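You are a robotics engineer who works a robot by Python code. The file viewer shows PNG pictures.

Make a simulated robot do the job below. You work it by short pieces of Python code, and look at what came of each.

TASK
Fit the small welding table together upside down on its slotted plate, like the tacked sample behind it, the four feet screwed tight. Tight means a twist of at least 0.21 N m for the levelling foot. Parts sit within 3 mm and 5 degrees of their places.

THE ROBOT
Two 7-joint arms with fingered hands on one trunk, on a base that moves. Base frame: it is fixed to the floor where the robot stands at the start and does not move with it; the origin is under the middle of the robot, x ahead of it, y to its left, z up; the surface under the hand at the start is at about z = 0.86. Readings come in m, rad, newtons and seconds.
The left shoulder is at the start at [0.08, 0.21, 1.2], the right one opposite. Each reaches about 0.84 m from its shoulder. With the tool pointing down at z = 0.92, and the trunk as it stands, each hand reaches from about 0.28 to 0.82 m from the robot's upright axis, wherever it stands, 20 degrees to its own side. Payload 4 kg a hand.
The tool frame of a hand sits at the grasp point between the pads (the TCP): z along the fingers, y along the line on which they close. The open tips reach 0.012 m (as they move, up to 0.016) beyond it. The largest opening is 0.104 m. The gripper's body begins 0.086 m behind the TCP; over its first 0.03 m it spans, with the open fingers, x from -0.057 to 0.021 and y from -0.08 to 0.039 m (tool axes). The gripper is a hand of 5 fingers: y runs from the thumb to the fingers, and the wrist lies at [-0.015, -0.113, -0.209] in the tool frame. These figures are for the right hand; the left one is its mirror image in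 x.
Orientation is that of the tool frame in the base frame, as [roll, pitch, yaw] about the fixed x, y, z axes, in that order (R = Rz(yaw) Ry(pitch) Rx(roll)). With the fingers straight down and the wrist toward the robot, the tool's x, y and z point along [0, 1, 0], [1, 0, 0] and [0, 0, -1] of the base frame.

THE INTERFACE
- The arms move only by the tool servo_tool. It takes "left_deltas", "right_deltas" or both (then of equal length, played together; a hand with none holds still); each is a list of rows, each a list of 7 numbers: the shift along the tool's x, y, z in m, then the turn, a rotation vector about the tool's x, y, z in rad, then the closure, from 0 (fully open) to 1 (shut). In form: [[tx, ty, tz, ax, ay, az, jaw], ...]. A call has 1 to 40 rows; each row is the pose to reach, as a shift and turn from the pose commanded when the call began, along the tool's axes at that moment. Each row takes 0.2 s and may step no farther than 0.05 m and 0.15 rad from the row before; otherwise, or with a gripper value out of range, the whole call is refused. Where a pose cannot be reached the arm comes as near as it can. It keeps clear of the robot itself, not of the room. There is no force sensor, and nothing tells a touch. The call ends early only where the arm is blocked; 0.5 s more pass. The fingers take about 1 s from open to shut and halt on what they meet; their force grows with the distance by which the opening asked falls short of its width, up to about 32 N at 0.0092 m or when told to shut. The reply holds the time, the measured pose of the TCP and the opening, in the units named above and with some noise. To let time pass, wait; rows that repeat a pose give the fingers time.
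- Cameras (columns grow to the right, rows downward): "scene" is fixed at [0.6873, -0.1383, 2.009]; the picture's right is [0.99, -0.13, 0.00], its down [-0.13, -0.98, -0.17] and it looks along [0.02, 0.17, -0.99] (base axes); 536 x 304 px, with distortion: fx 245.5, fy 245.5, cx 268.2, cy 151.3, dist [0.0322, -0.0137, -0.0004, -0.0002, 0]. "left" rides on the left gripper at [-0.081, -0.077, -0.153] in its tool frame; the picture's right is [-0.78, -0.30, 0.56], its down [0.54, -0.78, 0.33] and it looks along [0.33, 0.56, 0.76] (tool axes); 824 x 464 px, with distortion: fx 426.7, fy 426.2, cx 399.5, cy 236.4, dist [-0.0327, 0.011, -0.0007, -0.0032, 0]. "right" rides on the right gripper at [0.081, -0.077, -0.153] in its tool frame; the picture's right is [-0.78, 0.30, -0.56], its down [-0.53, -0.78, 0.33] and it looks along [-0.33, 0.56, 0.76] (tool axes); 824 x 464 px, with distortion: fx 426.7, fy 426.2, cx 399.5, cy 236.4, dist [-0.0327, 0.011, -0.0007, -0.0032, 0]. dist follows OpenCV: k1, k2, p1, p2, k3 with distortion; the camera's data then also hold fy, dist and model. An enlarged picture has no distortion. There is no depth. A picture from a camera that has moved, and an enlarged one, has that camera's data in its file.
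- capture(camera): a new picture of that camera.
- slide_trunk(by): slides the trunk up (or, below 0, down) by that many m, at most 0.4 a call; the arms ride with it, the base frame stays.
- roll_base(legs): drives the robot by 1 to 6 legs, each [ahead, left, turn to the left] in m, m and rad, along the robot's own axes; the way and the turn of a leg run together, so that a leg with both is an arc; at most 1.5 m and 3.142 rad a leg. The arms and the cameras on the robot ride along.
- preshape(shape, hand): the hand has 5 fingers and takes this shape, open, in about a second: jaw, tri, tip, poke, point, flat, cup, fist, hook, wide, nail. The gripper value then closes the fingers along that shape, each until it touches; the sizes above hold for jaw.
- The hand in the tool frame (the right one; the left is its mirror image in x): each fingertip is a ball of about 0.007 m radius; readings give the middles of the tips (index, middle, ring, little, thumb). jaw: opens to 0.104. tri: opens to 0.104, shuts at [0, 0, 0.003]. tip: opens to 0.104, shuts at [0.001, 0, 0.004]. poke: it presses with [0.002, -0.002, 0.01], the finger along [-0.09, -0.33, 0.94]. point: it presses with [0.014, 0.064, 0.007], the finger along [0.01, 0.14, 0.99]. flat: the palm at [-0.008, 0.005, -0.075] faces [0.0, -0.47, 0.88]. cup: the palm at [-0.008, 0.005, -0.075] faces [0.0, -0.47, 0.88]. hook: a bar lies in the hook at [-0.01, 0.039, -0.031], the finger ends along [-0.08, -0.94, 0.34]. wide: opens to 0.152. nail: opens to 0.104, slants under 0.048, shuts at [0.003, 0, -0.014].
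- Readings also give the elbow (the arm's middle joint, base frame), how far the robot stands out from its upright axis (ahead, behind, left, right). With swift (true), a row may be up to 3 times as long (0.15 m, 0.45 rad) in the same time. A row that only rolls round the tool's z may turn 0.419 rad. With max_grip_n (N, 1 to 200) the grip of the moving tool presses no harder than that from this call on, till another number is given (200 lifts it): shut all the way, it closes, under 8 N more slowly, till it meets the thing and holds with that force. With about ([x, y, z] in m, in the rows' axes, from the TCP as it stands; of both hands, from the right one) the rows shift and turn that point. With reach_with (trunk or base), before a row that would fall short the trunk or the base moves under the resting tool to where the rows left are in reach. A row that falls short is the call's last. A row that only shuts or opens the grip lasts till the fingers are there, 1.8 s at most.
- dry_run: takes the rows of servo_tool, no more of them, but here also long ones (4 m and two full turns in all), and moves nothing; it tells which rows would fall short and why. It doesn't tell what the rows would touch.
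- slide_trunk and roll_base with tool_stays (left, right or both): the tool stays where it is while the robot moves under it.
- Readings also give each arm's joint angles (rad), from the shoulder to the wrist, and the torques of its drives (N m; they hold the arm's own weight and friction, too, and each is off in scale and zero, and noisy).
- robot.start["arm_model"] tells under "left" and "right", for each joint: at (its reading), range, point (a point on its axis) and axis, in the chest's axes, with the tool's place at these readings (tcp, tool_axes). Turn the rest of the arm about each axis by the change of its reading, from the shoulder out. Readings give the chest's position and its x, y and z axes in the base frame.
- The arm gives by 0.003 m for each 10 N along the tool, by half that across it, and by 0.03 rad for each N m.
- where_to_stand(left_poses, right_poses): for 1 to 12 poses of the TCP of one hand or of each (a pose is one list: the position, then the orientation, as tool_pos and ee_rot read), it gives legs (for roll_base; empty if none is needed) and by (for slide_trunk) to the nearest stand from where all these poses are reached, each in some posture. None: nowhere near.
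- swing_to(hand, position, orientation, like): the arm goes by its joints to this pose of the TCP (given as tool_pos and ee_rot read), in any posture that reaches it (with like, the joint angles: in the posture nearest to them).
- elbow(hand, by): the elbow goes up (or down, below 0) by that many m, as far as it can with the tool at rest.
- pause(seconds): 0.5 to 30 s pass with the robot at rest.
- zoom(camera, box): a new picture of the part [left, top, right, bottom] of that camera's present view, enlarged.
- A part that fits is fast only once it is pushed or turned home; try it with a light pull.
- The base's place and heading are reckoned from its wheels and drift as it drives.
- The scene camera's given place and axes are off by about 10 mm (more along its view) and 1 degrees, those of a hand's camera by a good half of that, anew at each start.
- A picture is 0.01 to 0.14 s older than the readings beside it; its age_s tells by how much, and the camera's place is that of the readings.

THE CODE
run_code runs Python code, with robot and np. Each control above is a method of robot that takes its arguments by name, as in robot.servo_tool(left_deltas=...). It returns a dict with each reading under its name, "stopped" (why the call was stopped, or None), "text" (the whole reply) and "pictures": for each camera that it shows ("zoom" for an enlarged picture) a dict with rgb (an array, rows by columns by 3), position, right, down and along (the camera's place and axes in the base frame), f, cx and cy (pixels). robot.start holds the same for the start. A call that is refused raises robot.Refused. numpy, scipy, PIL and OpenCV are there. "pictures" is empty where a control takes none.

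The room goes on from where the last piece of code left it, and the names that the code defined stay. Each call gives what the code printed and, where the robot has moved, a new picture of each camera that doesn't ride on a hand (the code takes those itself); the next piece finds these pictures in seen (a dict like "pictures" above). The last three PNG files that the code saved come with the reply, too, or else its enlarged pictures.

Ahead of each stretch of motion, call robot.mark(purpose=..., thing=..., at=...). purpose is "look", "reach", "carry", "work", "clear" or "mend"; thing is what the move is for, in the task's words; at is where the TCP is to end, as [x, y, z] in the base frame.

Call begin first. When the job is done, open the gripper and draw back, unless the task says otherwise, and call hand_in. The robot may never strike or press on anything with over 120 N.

Request:
begin()

```text
The code runs in /workdir/runs/start0.
time: 0.0
left_tool_pos: [0.5069, 0.2658, 1.1352]
left_ee_rot: [-3.14, 0.0, 1.57]
left_gripper_width: 0.1033
left_shape: jaw
left_fingertips: [[-0.0059, 0.0579, 0.0026], [0.01, 0.0598, 0.0042], [0.0281, 0.0598, 0.0002], [0.0431, 0.0574, -0.0191], [-0.0002, -0.0588, 0.002]]
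left_joint angles: [0.705, 1.255, -0.576, 1.768, 0.827, -2.016, 0.414]
left_joint torques: [0.43, 13.39, 4.74, 0.87, -0.39, 0.68, 0.01]
left_elbow: [0.2863, 0.3999, 1.0924]
right_tool_pos: [0.5724, -0.1703, 1.1503]
right_ee_rot: [-3.14, 0.003, 1.57]
right_gripper_width: 0.1035
right_shape: jaw
right_fingertips: [[0.0055, 0.0587, 0.0029], [-0.0116, 0.0588, 0.0038], [-0.0273, 0.0594, 0.0002], [-0.0429, 0.0577, -0.0195], [-0.0001, -0.0587, 0.0021]]
right_joint angles: [-0.375, 1.283, 0.422, 1.513, -0.518, -2.0, -0.297]
right_joint torques: [2.7, 14.11, -1.62, 3.09, 0.42, 0.63, -0.07]
right_elbow: [0.3416, -0.0993, 1.0992]
trunk travel left (down, up): [-0.575, 0.265]
robot x, y, heading: [0.0014, -0.0013, -0.003]
stands out: [0.649, 0.27, 0.474, 0.293]
chest position: [0.0034, 0.0002, 1.1995]
chest axes: [[1.0, 0.0, -0.0031], [0.0, 1.0, -0.0008], [0.0031, 0.0008, 1.0]]
at 0 s; pictures: scene
```

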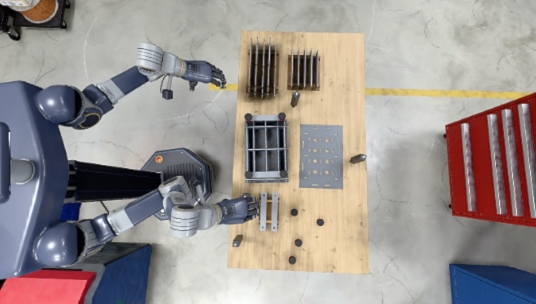

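```python
import numpy as np, cv2, json
from PIL import Image
print(robot.start.keys())
print(robot.start['text'] if 'text' in robot.start else '')
print(robot.start['arm_model'])
def save(p,name):
    Image.fromarray(np.asarray(p['rgb']).astype(np.uint8)).save(name)
r=robot.zoom(camera='scene',box=[215,20,385,285]); z=r['pictures']['zoom']; save(z,'z0.png'); print({k:v for k,v in z.items() if k!='rgb'}, z['rgb'].shape)
```

```text
dict_keys(['stopped', 'text', 'time', 'left_tool_pos', 'left_ee_rot', 'left_gripper_width', 'left_shape', 'left_fingertips', 'left_joint angles', 'left_joint torques', 'left_elbow', 'right_tool_pos', 'right_ee_rot', 'right_gripper_width', 'right_shape', 'right_fingertips', 'right_joint angles', 'right_joint torques', 'right_elbow', 'trunk travel left (down, up)', 'robot x, y, heading', 'stands out', 'chest position', 'chest axes', 'pictures', 'arm_model'])
time: 0.0
left_tool_pos: [0.5069, 0.2658, 1.1352]
left_ee_rot: [-3.14, 0.0, 1.57]
left_gripper_width: 0.1033
left_shape: jaw
left_fingertips: [[-0.0059, 0.0579, 0.0026], [0.01, 0.0598, 0.0042], [0.0281, 0.0598, 0.0002], [0.0431, 0.0574, -0.0191], [-0.0002, -0.0588, 0.002]]
left_joint angles: [0.705, 1.255, -0.576, 1.768, 0.827, -2.016, 0.414]
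left_joint torques: [0.43, 13.39, 4.74, 0.87, -0.39, 0.68, 0.01]
left_elbow: [0.2863, 0.3999, 1.0924]
right_tool_pos: [0.5724, -0.1703, 1.1503]
right_ee_rot: [-3.14, 0.003, 1.57]
right_gripper_width: 0.1035
right_shape: jaw
right_fingertips: [[0.0055, 0.0587, 0.0029], [-0.0116, 0.0588, 0.0038], [-0.0273, 0.0594, 0.0002], [-0.0429, 0.0577, -0.0195], [-0.0001, -0.0587, 0.0021]]
right_joint angles: [-0.375, 1.283, 0.422, 1.513, -0.518, -2.0, -0.297]
right_joint torques: [2.7, 14.11, -1.62, 3.09, 0.42, 0.63, -0.07]
right_elbow: [0.3416, -0.0993, 1.0992]
trunk travel left (down, up): [-0.575, 0.265]
robot x, y, heading: [0.0014, -0.0013, -0.003]
stands out: [0.649, 0.27, 0.474, 0.293]
chest position: [0.0034, 0.0002, 1.1995]
chest axes: [[1.0, 0.0, -0.0031], [0.0, 1.0, -0.0008], [0.0031, 0.0008, 1.0]]
{'left': {'at': [0.70476, 1.25489, -0.57683, 1.76767, 0.82641, -2.01568, 0.41399], 'range': [[-1.8675, 1.8675], [-1.15192, 2.16421], [-2.56563, 2.56563], [0.03491, 2.56563], [-2.86234, 2.86234], [-2.00713, 2.00713], [-3.00197, 3.00197]], 'point': [[0.0761, 0.2089, 0.0705], [0.0763, 0.209, 0.0005], [0.1416, 0.2645, -0.0272], [0.2828, 0.3988, -0.1079], [0.3046, 0.3528, -0.024], [0.3855, 0.2787, 0.148], [0.4279, 0.2787, 0.0923]], 'axis': [[-0.0031, -0.0008, 1.0], [0.6479, -0.7617, 0.0013], [-0.7249, -0.6161, 0.308], [0.4156, -0.7478, -0.5177], [-0.3968, 0.3631, -0.843], [-0.3204, -0.9155, -0.2435], [-0.6056, 0.0003, 0.7958]], 'slides': [False, False, False, False, False, False, False], 'tcp': [0.5, 0.2637, -0.0607], 'tool_axes': [[0.0003, 1.0, -0.0001], [1.0, -0.0003, 0.0048], [0.0048, -0.0001, -1.0]]}, 'right': {'at': [-0.3749, 1.28264, 0.42237, 1.51337, -0.51749, -2.00032, -0.2974], 'range': [[-1.8675, 1.8675], [-1.15192, 2.16421], [-2.56563, 2.56563], [0.03491, 2.56563], [-2.86234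, 2.86234], [-2.00713, 2.00713], [-3.00197, 3.00197]], 'point': [[0.0761, -0.2111, 0.0702], [0.0763, -0.211, 0.0002], [0.1567, -0.1794, -0.0252], [0.3365, -0.0999, -0.1017], [0.3613, -0.1328, -0.0127], [0.4509, -0.1872, 0.1623], [0.4933, -0.1872, 0.1066]], 'axis': [[0.0031, 0.0008, -1.0], [0.3661, -0.9306, 0.0003], [0.893, 0.3513, -0.2812], [0.2267, -0.8911, -0.393], [0.4392, -0.2666, 0.8579], [-0.233, -0.9561, -0.1778], [0.6059, 0.0002, -0.7955]], 'slides': [False, False, False, False, False, False, False], 'tcp': [0.5654, -0.1721, -0.0464], 'tool_axes': [[0.0, 1.0, 0.0003], [1.0, 0.0, 0.0052], [0.0052, 0.0003, -1.0]]}}
{'position': array([ 0.6873, -0.1383,  2.009 ]), 'right': array([ 0.9918, -0.1276,  0.    ]), 'down': array([-0.1257, -0.9774, -0.1697]), 'along': array([ 0.0216,  0.1683, -0.9855]), 'f': 286.2, 'cx': 231.2, 'cy': 151.6, 'age_s': 0.105} (306, 536, 3)
at 0 s; pictures: z0.png
```

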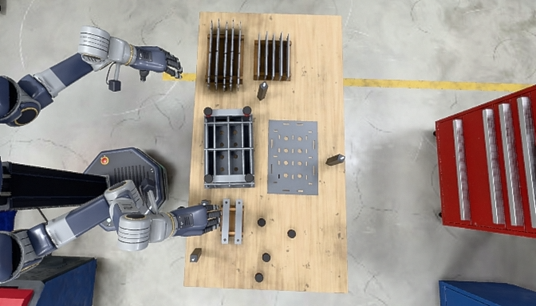

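```python
def zoom(cam,box,name,scale=2):
    r=robot.zoom(camera=cam,box=box); z=r['pictures']['zoom']
    im=Image.fromarray(np.asarray(z['rgb']).astype(np.uint8))
    if scale!=1: im=im.resize((im.width*scale,im.height*scale),Image.BICUBIC)
    im.save(name); return z
Z={}
Z['racks']=zoom('scene',[230,32,355,103],'a.png')
Z['sample']=zoom('scene',[225,108,370,190],'b.png')
Z['small']=zoom('scene',[218,188,358,268],'c.png')
for k in Z: print(k,{a:b for a,b in Z[k].items() if a!='rgb'})
```

```text
racks {'position': array([ 0.6873, -0.1383,  2.009 ]), 'right': array([ 0.9918, -0.1276,  0.    ]), 'down': array([-0.1257, -0.9774, -0.1697]), 'along': array([ 0.0216,  0.1683, -0.9855]), 'f': 1057.1, 'cx': 164.0, 'cy': 511.5, 'age_s': 0.105}
sample {'position': array([ 0.6873, -0.1383,  2.009 ]), 'right': array([ 0.9918, -0.1276,  0.    ]), 'down': array([-0.1257, -0.9774, -0.1697]), 'along': array([ 0.0216,  0.1683, -0.9855]), 'f': 910.6, 'cx': 160.1, 'cy': 161.6, 'age_s': 0.105}
small {'position': array([ 0.6873, -0.1383,  2.009 ]), 'right': array([ 0.9918, -0.1276,  0.    ]), 'down': array([-0.1257, -0.9774, -0.1697]), 'along': array([ 0.0216,  0.1683, -0.9855]), 'f': 943.2, 'cx': 192.2, 'cy': -140.0, 'age_s': 0.105}
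at 0 s; pictures: a.png, b.png, c.png
```

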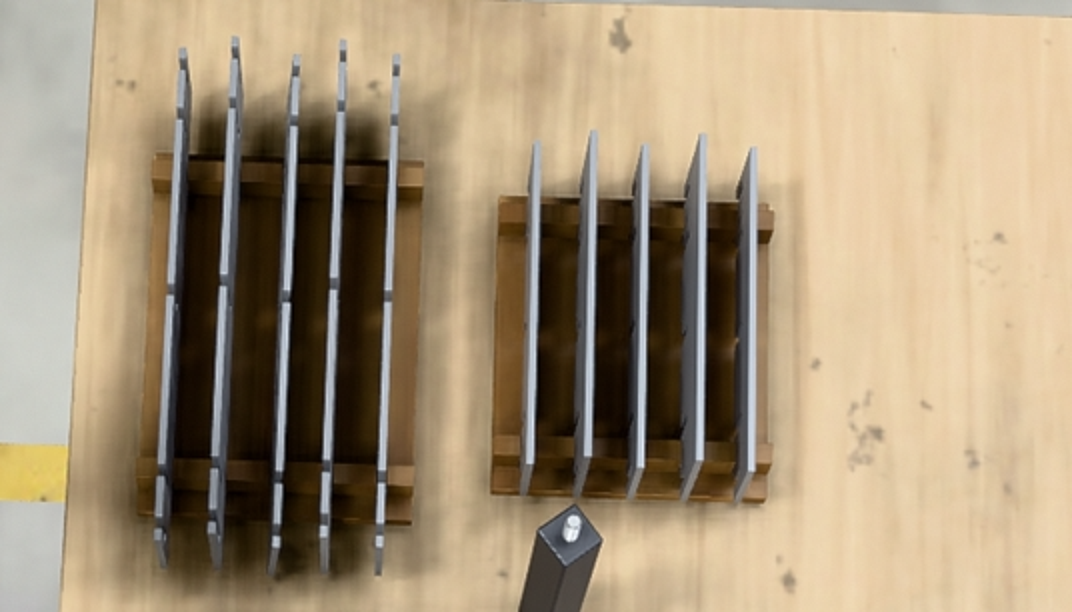

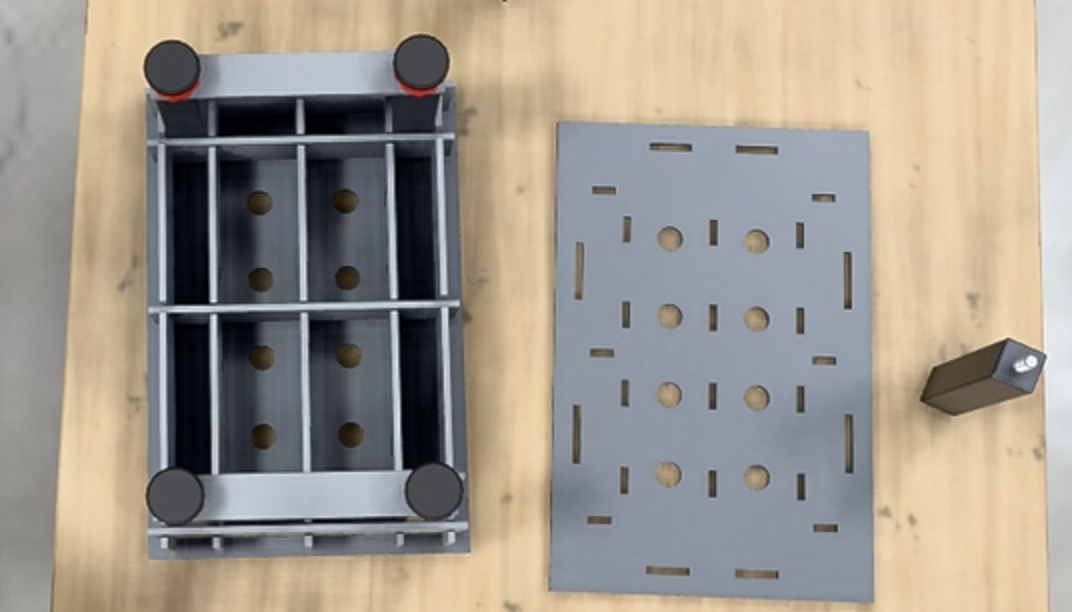

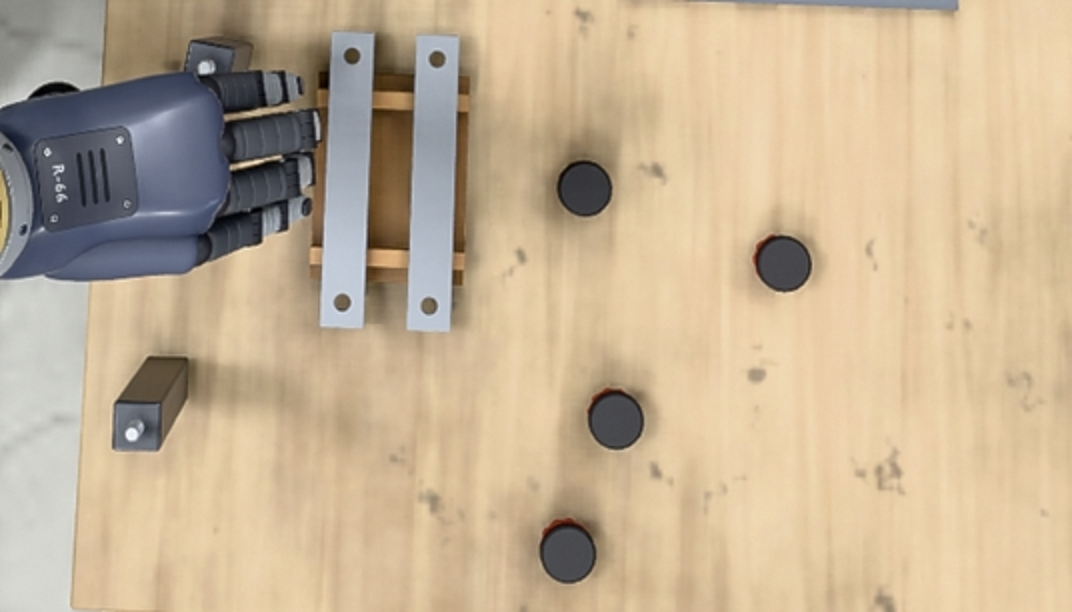

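```python
def cap(cam,name=None,scale=1):
    r=robot.capture(camera=cam); z=r['pictures'][cam]
    if name:
        im=Image.fromarray(np.asarray(z['rgb']).astype(np.uint8))
        if scale!=1: im=im.resize((int(im.width*scale),int(im.height*scale)),Image.BICUBIC)
        im.save(name)
    return z
L0=cap('left','a.png',1.5); R0=cap('right','b.png',1.5); S0=cap('scene','c.png',2)
for p in (L0,R0,S0): print({a:b for a,b in p.items() if a!='rgb'})
```

```text
{'position': array([0.4307, 0.1835, 1.2886]), 'right': array([-0.297 , -0.7771, -0.5548]), 'down': array([-0.7778,  0.534 , -0.3316]), 'along': array([ 0.554 ,  0.333 , -0.7631]), 'f': 426.7, 'cx': 399.5, 'cy': 236.4, 'fy': 426.2, 'dist': array([-0.0327,  0.011 , -0.0007, -0.0032,  0.    ]), 'model': 'radial', 'age_s': 0.135}
{'position': array([ 0.4965, -0.089 ,  1.3039]), 'right': array([ 0.2975, -0.7744,  0.5584]), 'down': array([-0.7771, -0.5361, -0.3296]), 'along': array([ 0.5546, -0.3359, -0.7613]), 'f': 426.7, 'cx': 399.5, 'cy': 236.4, 'fy': 426.2, 'dist': array([-0.0327,  0.011 , -0.0007, -0.0032,  0.    ]), 'model': 'radial', 'age_s': 0.133}
{'position': array([ 0.6873, -0.1383,  2.009 ]), 'right': array([ 0.9918, -0.1276,  0.    ]), 'down': array([-0.1257, -0.9774, -0.1697]), 'along': array([ 0.0216,  0.1683, -0.9855]), 'f': 245.5, 'cx': 268.2, 'cy': 151.3, 'fy': 245.5, 'dist': array([ 0.0322, -0.0137, -0.0004, -0.0002,  0.    ]), 'model': 'radial', 'age_s': 0.105}
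at 0 s; pictures: a.png, b.png, c.png
```

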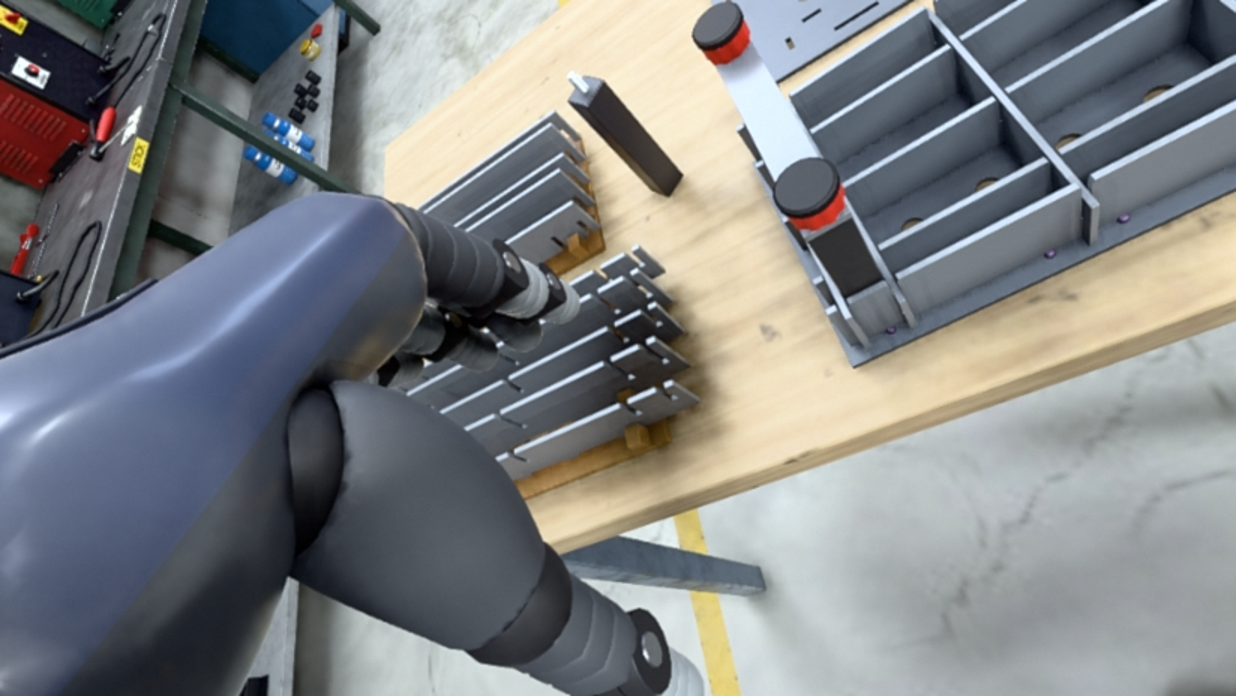

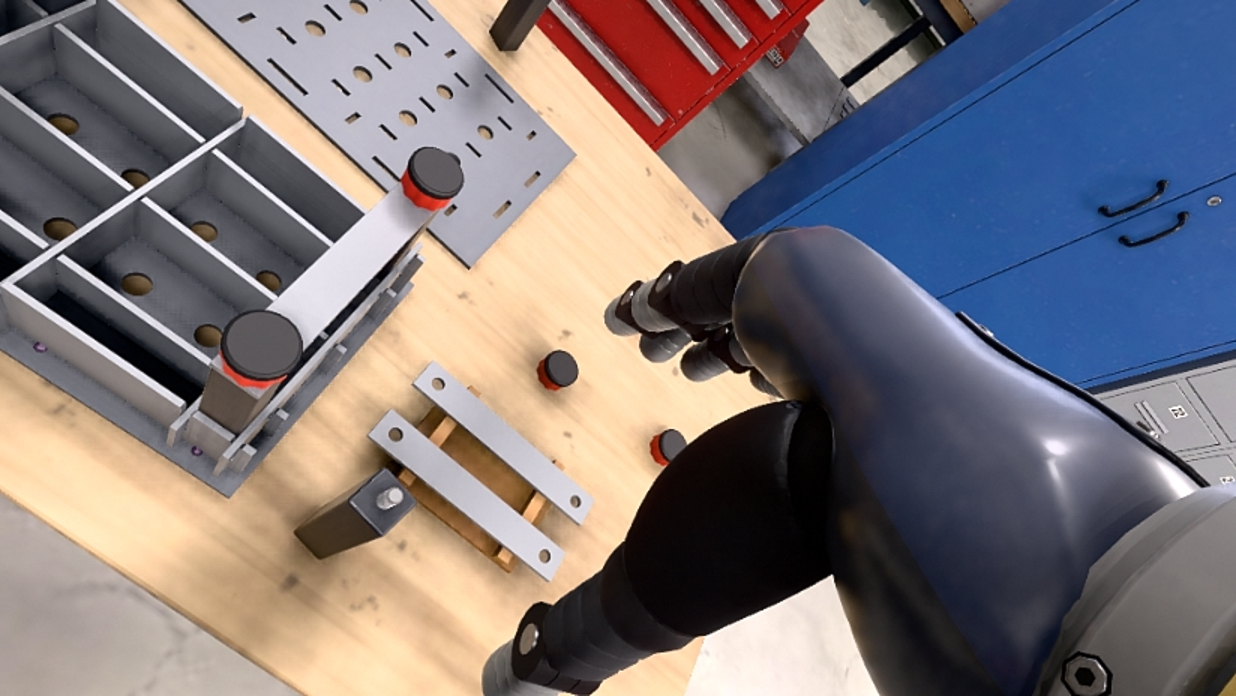

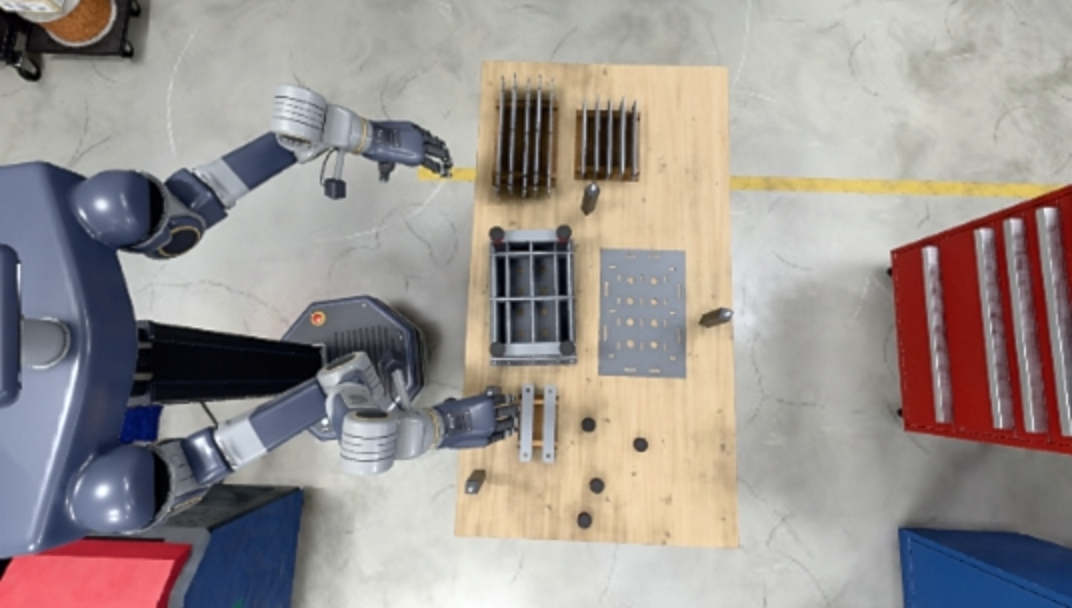

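```python
Z['L_s1']=zoom('left',[470,70,750,250],'a.png',1.5)
Z['L_rack']=zoom('left',[290,140,570,340],'b.png',1.5)
Z['R_s1']=zoom('right',[40,170,320,340],'c.png',1.5)
```

```text
Traceback (most recent call last):
  File "code4", line 1, in <module>
    Z['L_s1']=zoom('left',[470,70,750,250],'a.png',1.5)
              ~~~~^^^^^^^^^^^^^^^^^^^^^^^^^^^^^^^^^^^^^
  File "code2", line 4, in zoom
    if scale!=1: im=im.resize((im.width*scale,im.height*scale),Image.BICUBIC)
                    ~~~~~~~~~^^^^^^^^^^^^^^^^^^^^^^^^^^^^^^^^^^^^^^^^^^^^^^^^
TypeError: 'float' object cannot be interpreted as an integer
at 0 s; pictures: 009_zoom.png
```

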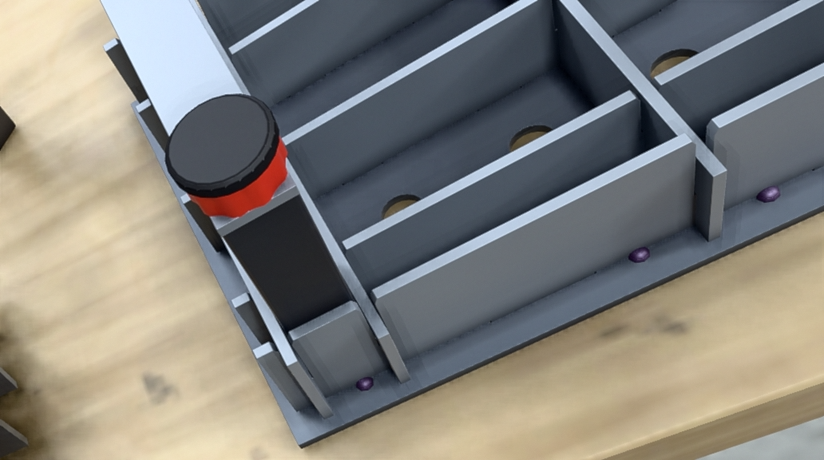

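```python
def zoom(cam,box,name=None,scale=1.5):
    r=robot.zoom(camera=cam,box=[float(b) for b in box]); z=r['pictures']['zoom']
    if name:
        im=Image.fromarray(np.asarray(z['rgb']).astype(np.uint8))
        if scale!=1: im=im.resize((int(im.width*scale),int(im.height*scale)),Image.BICUBIC)
        im.save(name)
    return z
Z['L_s1']=zoom('left',[470,70,750,250])
Z['L_rack2']=zoom('left',[270,60,470,200],'a.png',1.5)
Z['L_rack']=zoom('left',[260,155,520,330],'b.png',1.5)
Z['R_s1']=zoom('right',[40,170,320,340],'c.png',1.5)
```

```text
at 0 s; pictures: a.png, b.png, c.png
```

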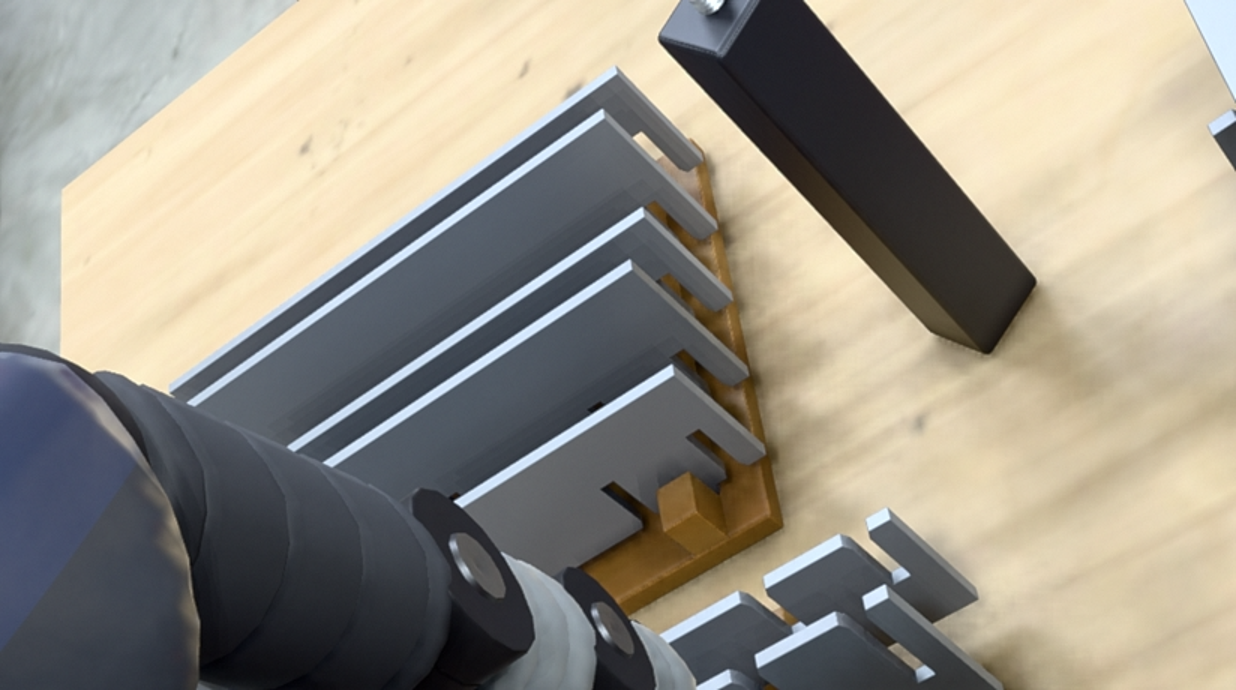

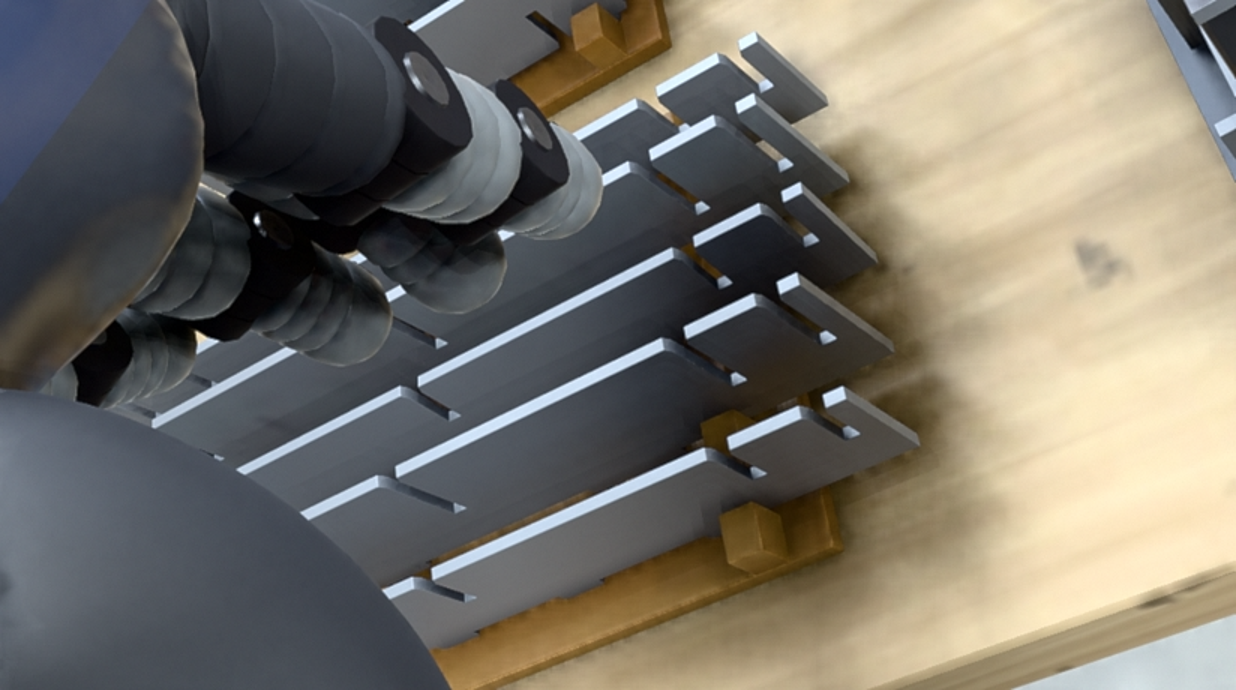

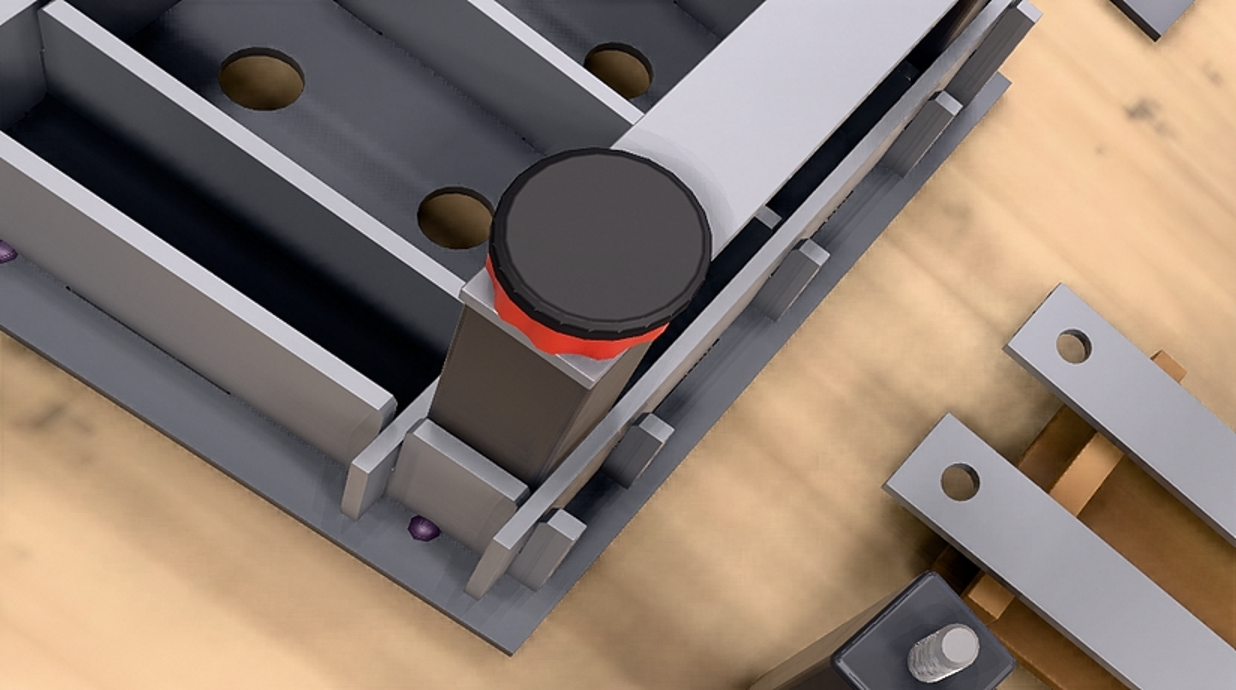

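```python
Z['S_pl1']=zoom('scene',[277,118,366,168.5],'a.png',2.5)
Z['S_pl2']=zoom('scene',[277,143,366,193.5],'b.png',2.5)
Z['R_pl']=zoom('right',[110,0,420,185],'c.png',1.6)
```

```text
at 0 s; pictures: a.png, b.png, c.png
```

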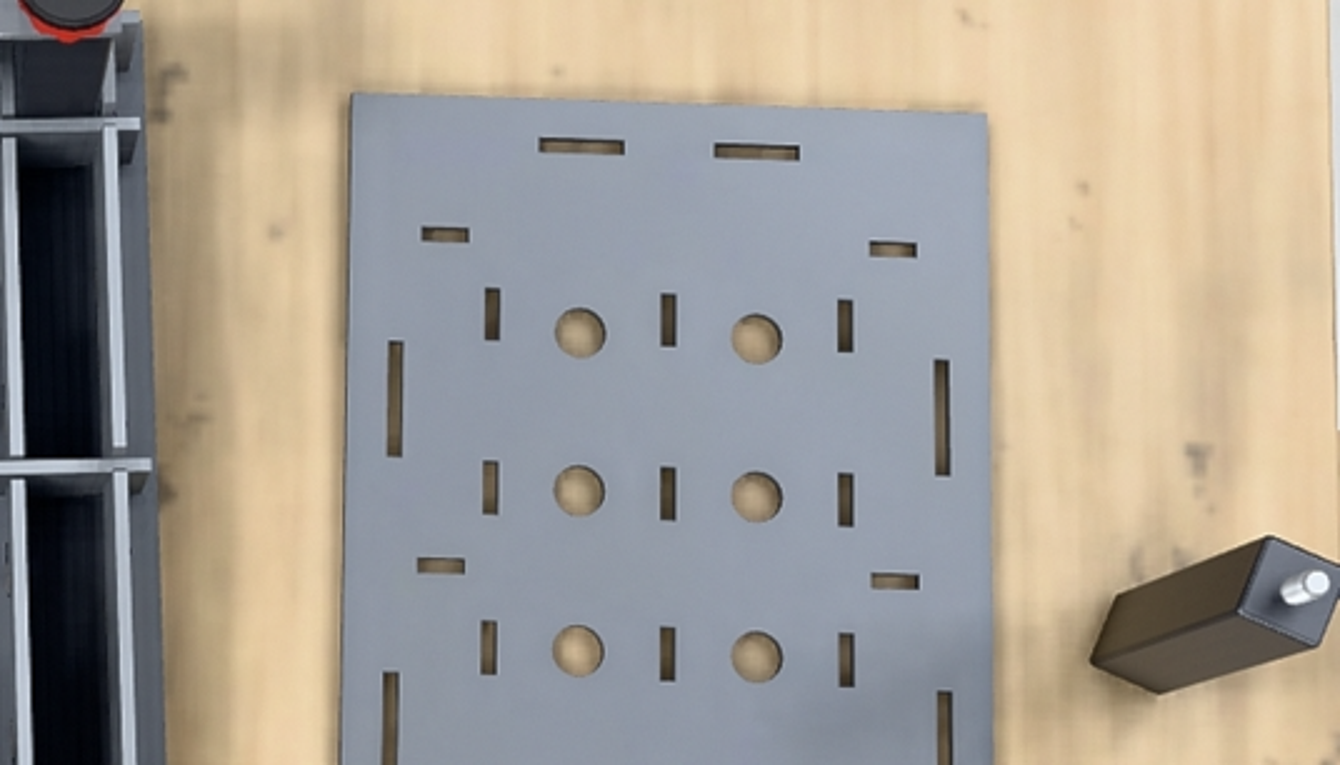

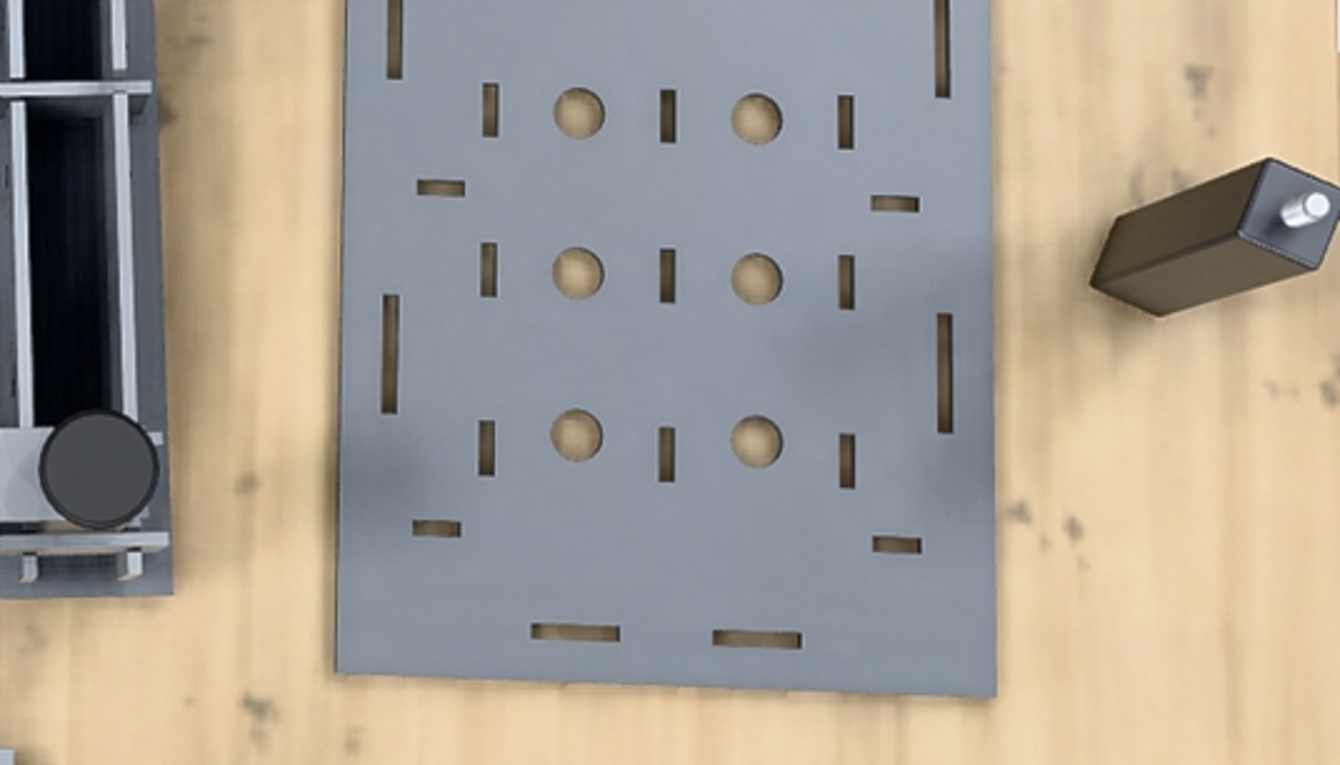

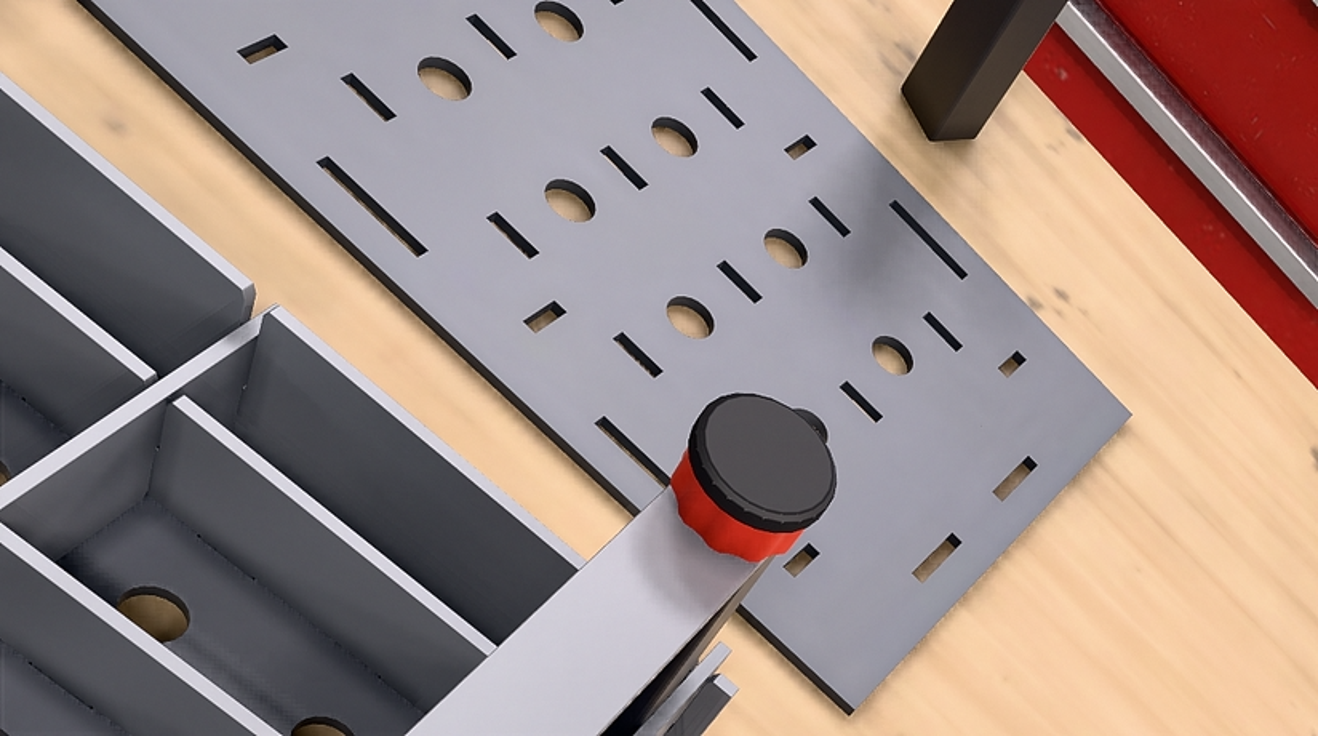

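```python
from scipy.spatial.transform import Rotation as Rot
from scipy.optimize import least_squares
from scipy import ndimage as ndi
np.set_printoptions(precision=4,suppress=True,linewidth=160)
def camR(p):
    R=np.array([p['right'],p['down'],p['along']],float).T
    u,s,vt=np.linalg.svd(R); return u@vt
def Kof(p): return np.array([[p['f'],0,p['cx']],[0,p.get('fy',p['f']),p['cy']],[0,0,1.]])
def Dof(p): return np.array(p.get('dist',np.zeros(5)),float)
def rays(p,uv):
    uv=np.asarray(uv,float).reshape(-1,1,2)
    n=cv2.undistortPoints(uv,Kof(p),Dof(p)).reshape(-1,2)
    d=np.c_[n,np.ones(len(n))]@camR(p).T
    return d/np.linalg.norm(d,axis=1)[:,None]
def onz(p,uv,z):
    d=rays(p,uv); o=np.array(p['position'],float)
    t=(z-o[2])/d[:,2]; return o+d*t[:,None]
def proj(p,X):
    X=np.asarray(X,float).reshape(-1,3)
    c=(X-np.array(p['position']))@camR(p)
    x=c[:,0]/c[:,2]; y=c[:,1]/c[:,2]
    k1,k2,p1,p2,k3=Dof(p); r2=x*x+y*y
    rad=1+k1*r2+k2*r2*r2+k3*r2**3
    xd=x*rad+2*p1*x*y+p2*(r2+2*x*x); yd=y*rad+p1*(r2+2*y*y)+2*p2*x*y
    K=Kof(p); return np.c_[K[0,0]*xd+K[0,2],K[1,1]*yd+K[1,2]]
def tri(obs):
    A=np.zeros((3,3));b=np.zeros(3)
    for p,uv in obs:
        d=rays(p,[uv])[0];M=np.eye(3)-np.outer(d,d);A+=M;b+=M@np.array(p['position'])
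    X=np.linalg.solve(A,b)
    return X,[np.linalg.norm(np.cross(X-np.array(p['position']),rays(p,[uv])[0])) for p,uv in obs]
def up(uv,s): return (np.asarray(uv,float)+0.5)/s-0.5
# plate corners
c=np.vstack([onz(Z['S_pl1'],up([[353,93],[987,114]],2.5),0.865),onz(Z['S_pl2'],up([[997,696],[338,672]],2.5),0.865)])
print(c, [np.linalg.norm(c[i]-c[(i+1)%4]) for i in range(4)])
for a,b in [((997,696),(1131,413)),((338,672),(851,708)),((757,441),(893,355)),((757,279),(785,248)),((578,273),(690,317)),((579,113),(570,200))]:
    print(tri([(Z['S_pl2'],up(a,2.5)),(Z['R_pl'],up(b,1.6))]))
print(Z['R_pl']['rgb'].shape,Z['S_pl1']['rgb'].shape)
```

```text
[[ 0.8828  0.1696  0.865 ]
 [ 1.0819  0.1371  0.865 ]
 [ 1.0311 -0.1611  0.865 ]
 [ 0.8331 -0.1283  0.865 ]] [np.float64(0.20178760441668414), np.float64(0.3024633315839175), np.float64(0.2006562821567987), np.float64(0.302102128220229)]
(array([ 1.0348, -0.1728,  0.844 ]), [np.float64(0.01159841792841636), np.float64(0.01159841792841636)])
(array([ 0.8338, -0.1378,  0.8418]), [np.float64(0.00990862055554647), np.float64(0.009908620555546517)])
(array([ 0.9758, -0.0849,  0.8433]), [np.float64(0.010949879516141282), np.float64(0.010949879516141289)])
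(array([ 0.9857, -0.0338,  0.8419]), [np.float64(0.010465845350839588), np.float64(0.010465845350839614)])
(array([ 0.9301, -0.0241,  0.8415]), [np.float64(0.0099903894997928), np.float64(0.009990389499792803)])
(array([0.9395, 0.027 , 0.841 ]), [np.float64(0.00969249938036884), np.float64(0.009692499380368794)])
(460, 824, 3) (306, 536, 3)
at 0 s; pictures: none, as the robot has not moved
```

```python
def ortho(p,org,ex,ey,xr,yr,res=0.0002):
    xs=np.arange(xr[0],xr[1],res); ys=np.arange(yr[1],yr[0],-res)
    X,Y=np.meshgrid(xs,ys)
    P=np.array(org)+X.reshape(-1,1)*np.array(ex)+Y.reshape(-1,1)*np.array(ey)
    uv=proj(p,P).astype(np.float32)
    im=cv2.remap(np.asarray(p['rgb']).astype(np.uint8),uv[:,0].reshape(X.shape),uv[:,1].reshape(X.shape),cv2.INTER_CUBIC)
    return im,xs,ys
ctr=c.mean(0); ex=(c[1]+c[2]-c[0]-c[3]); ex/=np.linalg.norm(ex); ey=np.cross([0,0,1],ex)
print(ctr,np.degrees(np.arctan2(ex[1],ex[0])))
i1,xs,ys=ortho(Z['S_pl1'],ctr,ex,ey,(-.11,.11),(-.16,.16)); i2,_,_=ortho(Z['S_pl2'],ctr,ex,ey,(-.11,.11),(-.16,.16))
im=np.where((ys>0.02)[:,None,None],i1,i2)
Image.fromarray(im).save('a.png')
f=im.astype(float); g=f[...,2]
bg=cv2.medianBlur(im[...,2],151).astype(float)
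m=((f[...,0]-f[...,2]>0)|(g<0.72*bg))
m=ndi.binary_fill_holes(m&(abs(xs)<0.096)[None]&(abs(ys)<0.146)[:,None])
lab,n=ndi.label(m)
for i,s in enumerate(ndi.find_objects(lab)):
    mm=lab[s]==i+1
    if mm.sum()<300: continue
    yy,xx=np.nonzero(lab==i+1)
    print('%.1f %.1f  w %.1f h %.1f'%(xs[xx].mean()*1e3,ys[yy].mean()*1e3,np.median(mm.sum(1))*.2,np.median(mm.sum(0))*.2))
```

```text
[0.9572 0.0043 0.865 ] -9.344547325204678
-27.6 136.3  w 27.4 h 5.0
28.0 136.4  w 27.4 h 5.0
70.9 106.0  w 15.0 h 5.0
-70.6 105.8  w 15.2 h 5.0
-55.6 80.6  w 5.0 h 17.2
-0.0 80.6  w 5.0 h 17.4
55.6 80.7  w 5.0 h 17.2
-27.8 75.5  w 14.0 h 14.2
27.7 75.5  w 14.3 h 14.1
-86.0 52.2  w 5.0 h 37.2
85.7 52.3  w 5.0 h 37.4
-55.8 24.8  w 5.0 h 17.4
-0.3 24.8  w 5.2 h 17.4
55.2 24.9  w 5.0 h 17.4
-28.0 24.8  w 14.0 h 14.4
27.4 24.8  w 14.2 h 14.3
70.4 -0.4  w 15.0 h 5.0
-71.0 -0.5  w 15.0 h 5.2
-56.0 -25.7  w 5.0 h 17.0
-0.5 -25.5  w 4.8 h 17.0
55.0 -25.7  w 5.0 h 17.2
27.2 -25.7  w 14.2 h 14.0
-28.3 -25.8  w 14.0 h 14.2
85.1 -52.9  w 5.0 h 37.6
-86.3 -53.0  w 5.0 h 37.0
-28.5 -76.2  w 14.0 h 13.9
26.9 -76.2  w 14.2 h 13.9
-56.2 -81.1  w 5.0 h 17.2
-0.8 -81.1  w 5.0 h 17.2
54.7 -81.1  w 5.0 h 17.0
-71.3 -106.3  w 15.0 h 5.0
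69.7 -106.3  w 15.2 h 5.0
-28.7 -136.5  w 27.2 h 5.2
26.8 -136.5  w 27.2 h 5.2
at 0 s; pictures: a.png
```

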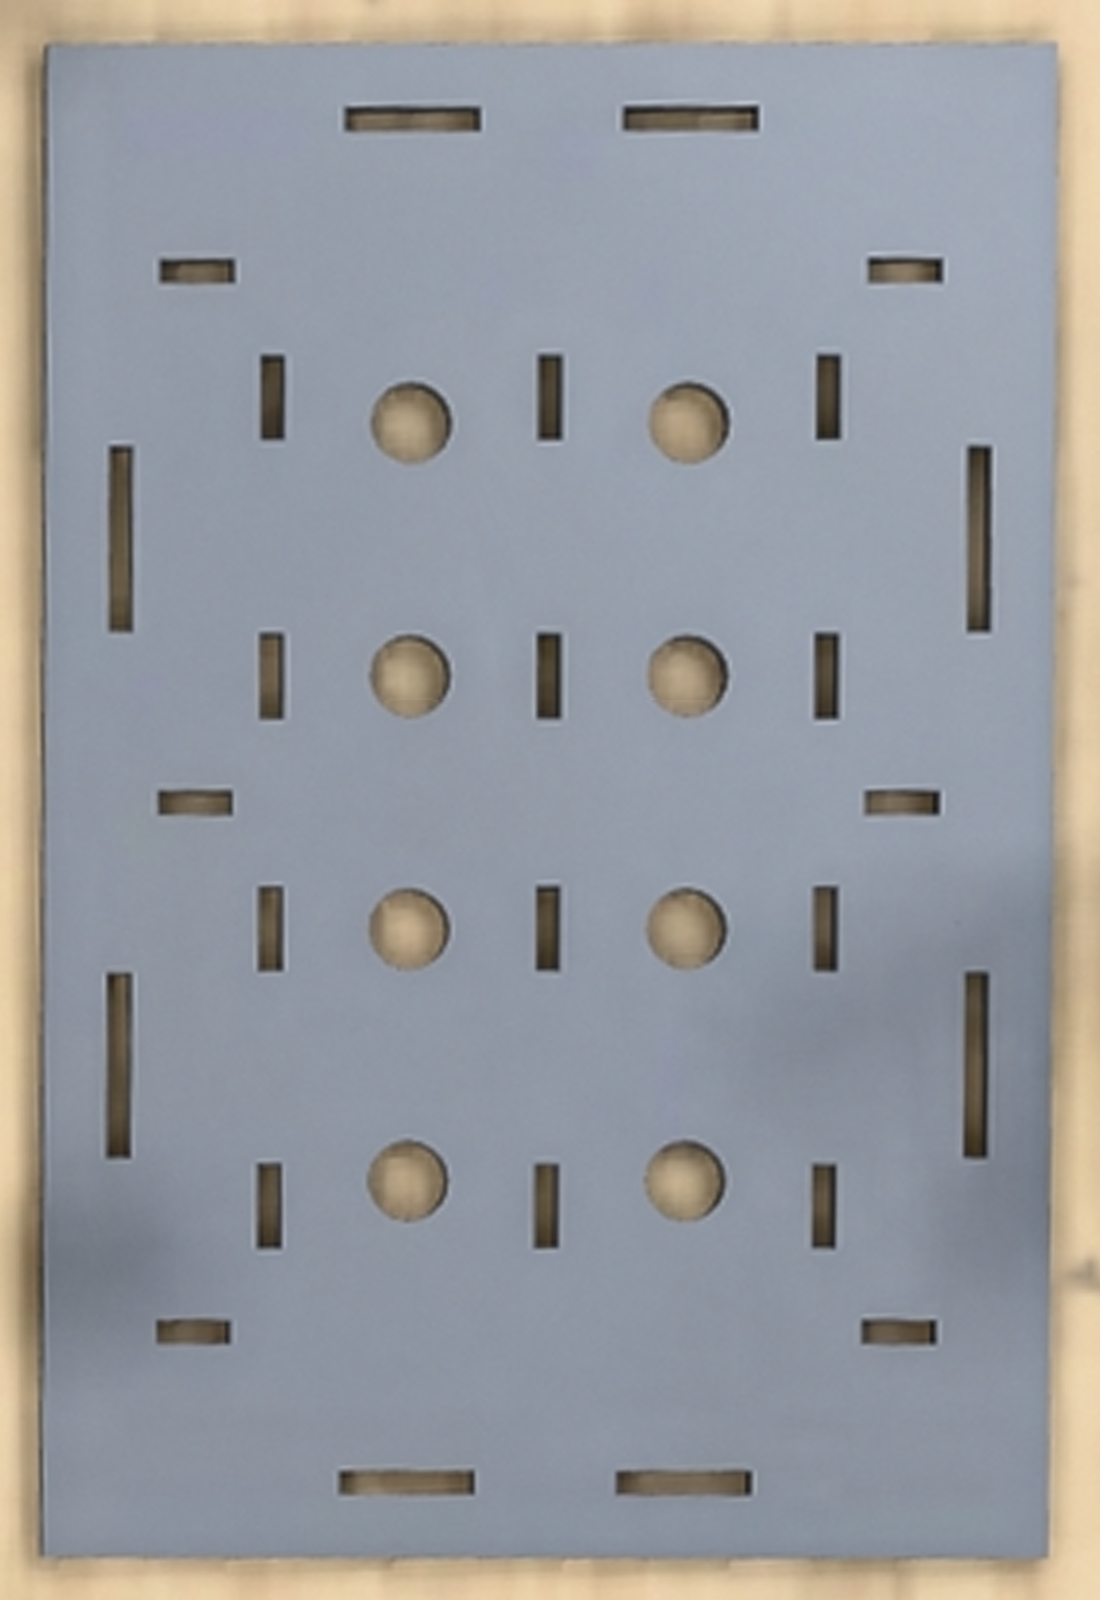

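```python
Z['S_sa1']=zoom('scene',[225,108,314,158.5],'a.png',2.5)
Z['S_sa2']=zoom('scene',[225,140,314,190.5],'b.png',2.5)
Z['L_r1']=zoom('left',[330,245,480,330],'c.png',1.6)
```

```text
at 0 s; pictures: a.png, b.png, c.png
```

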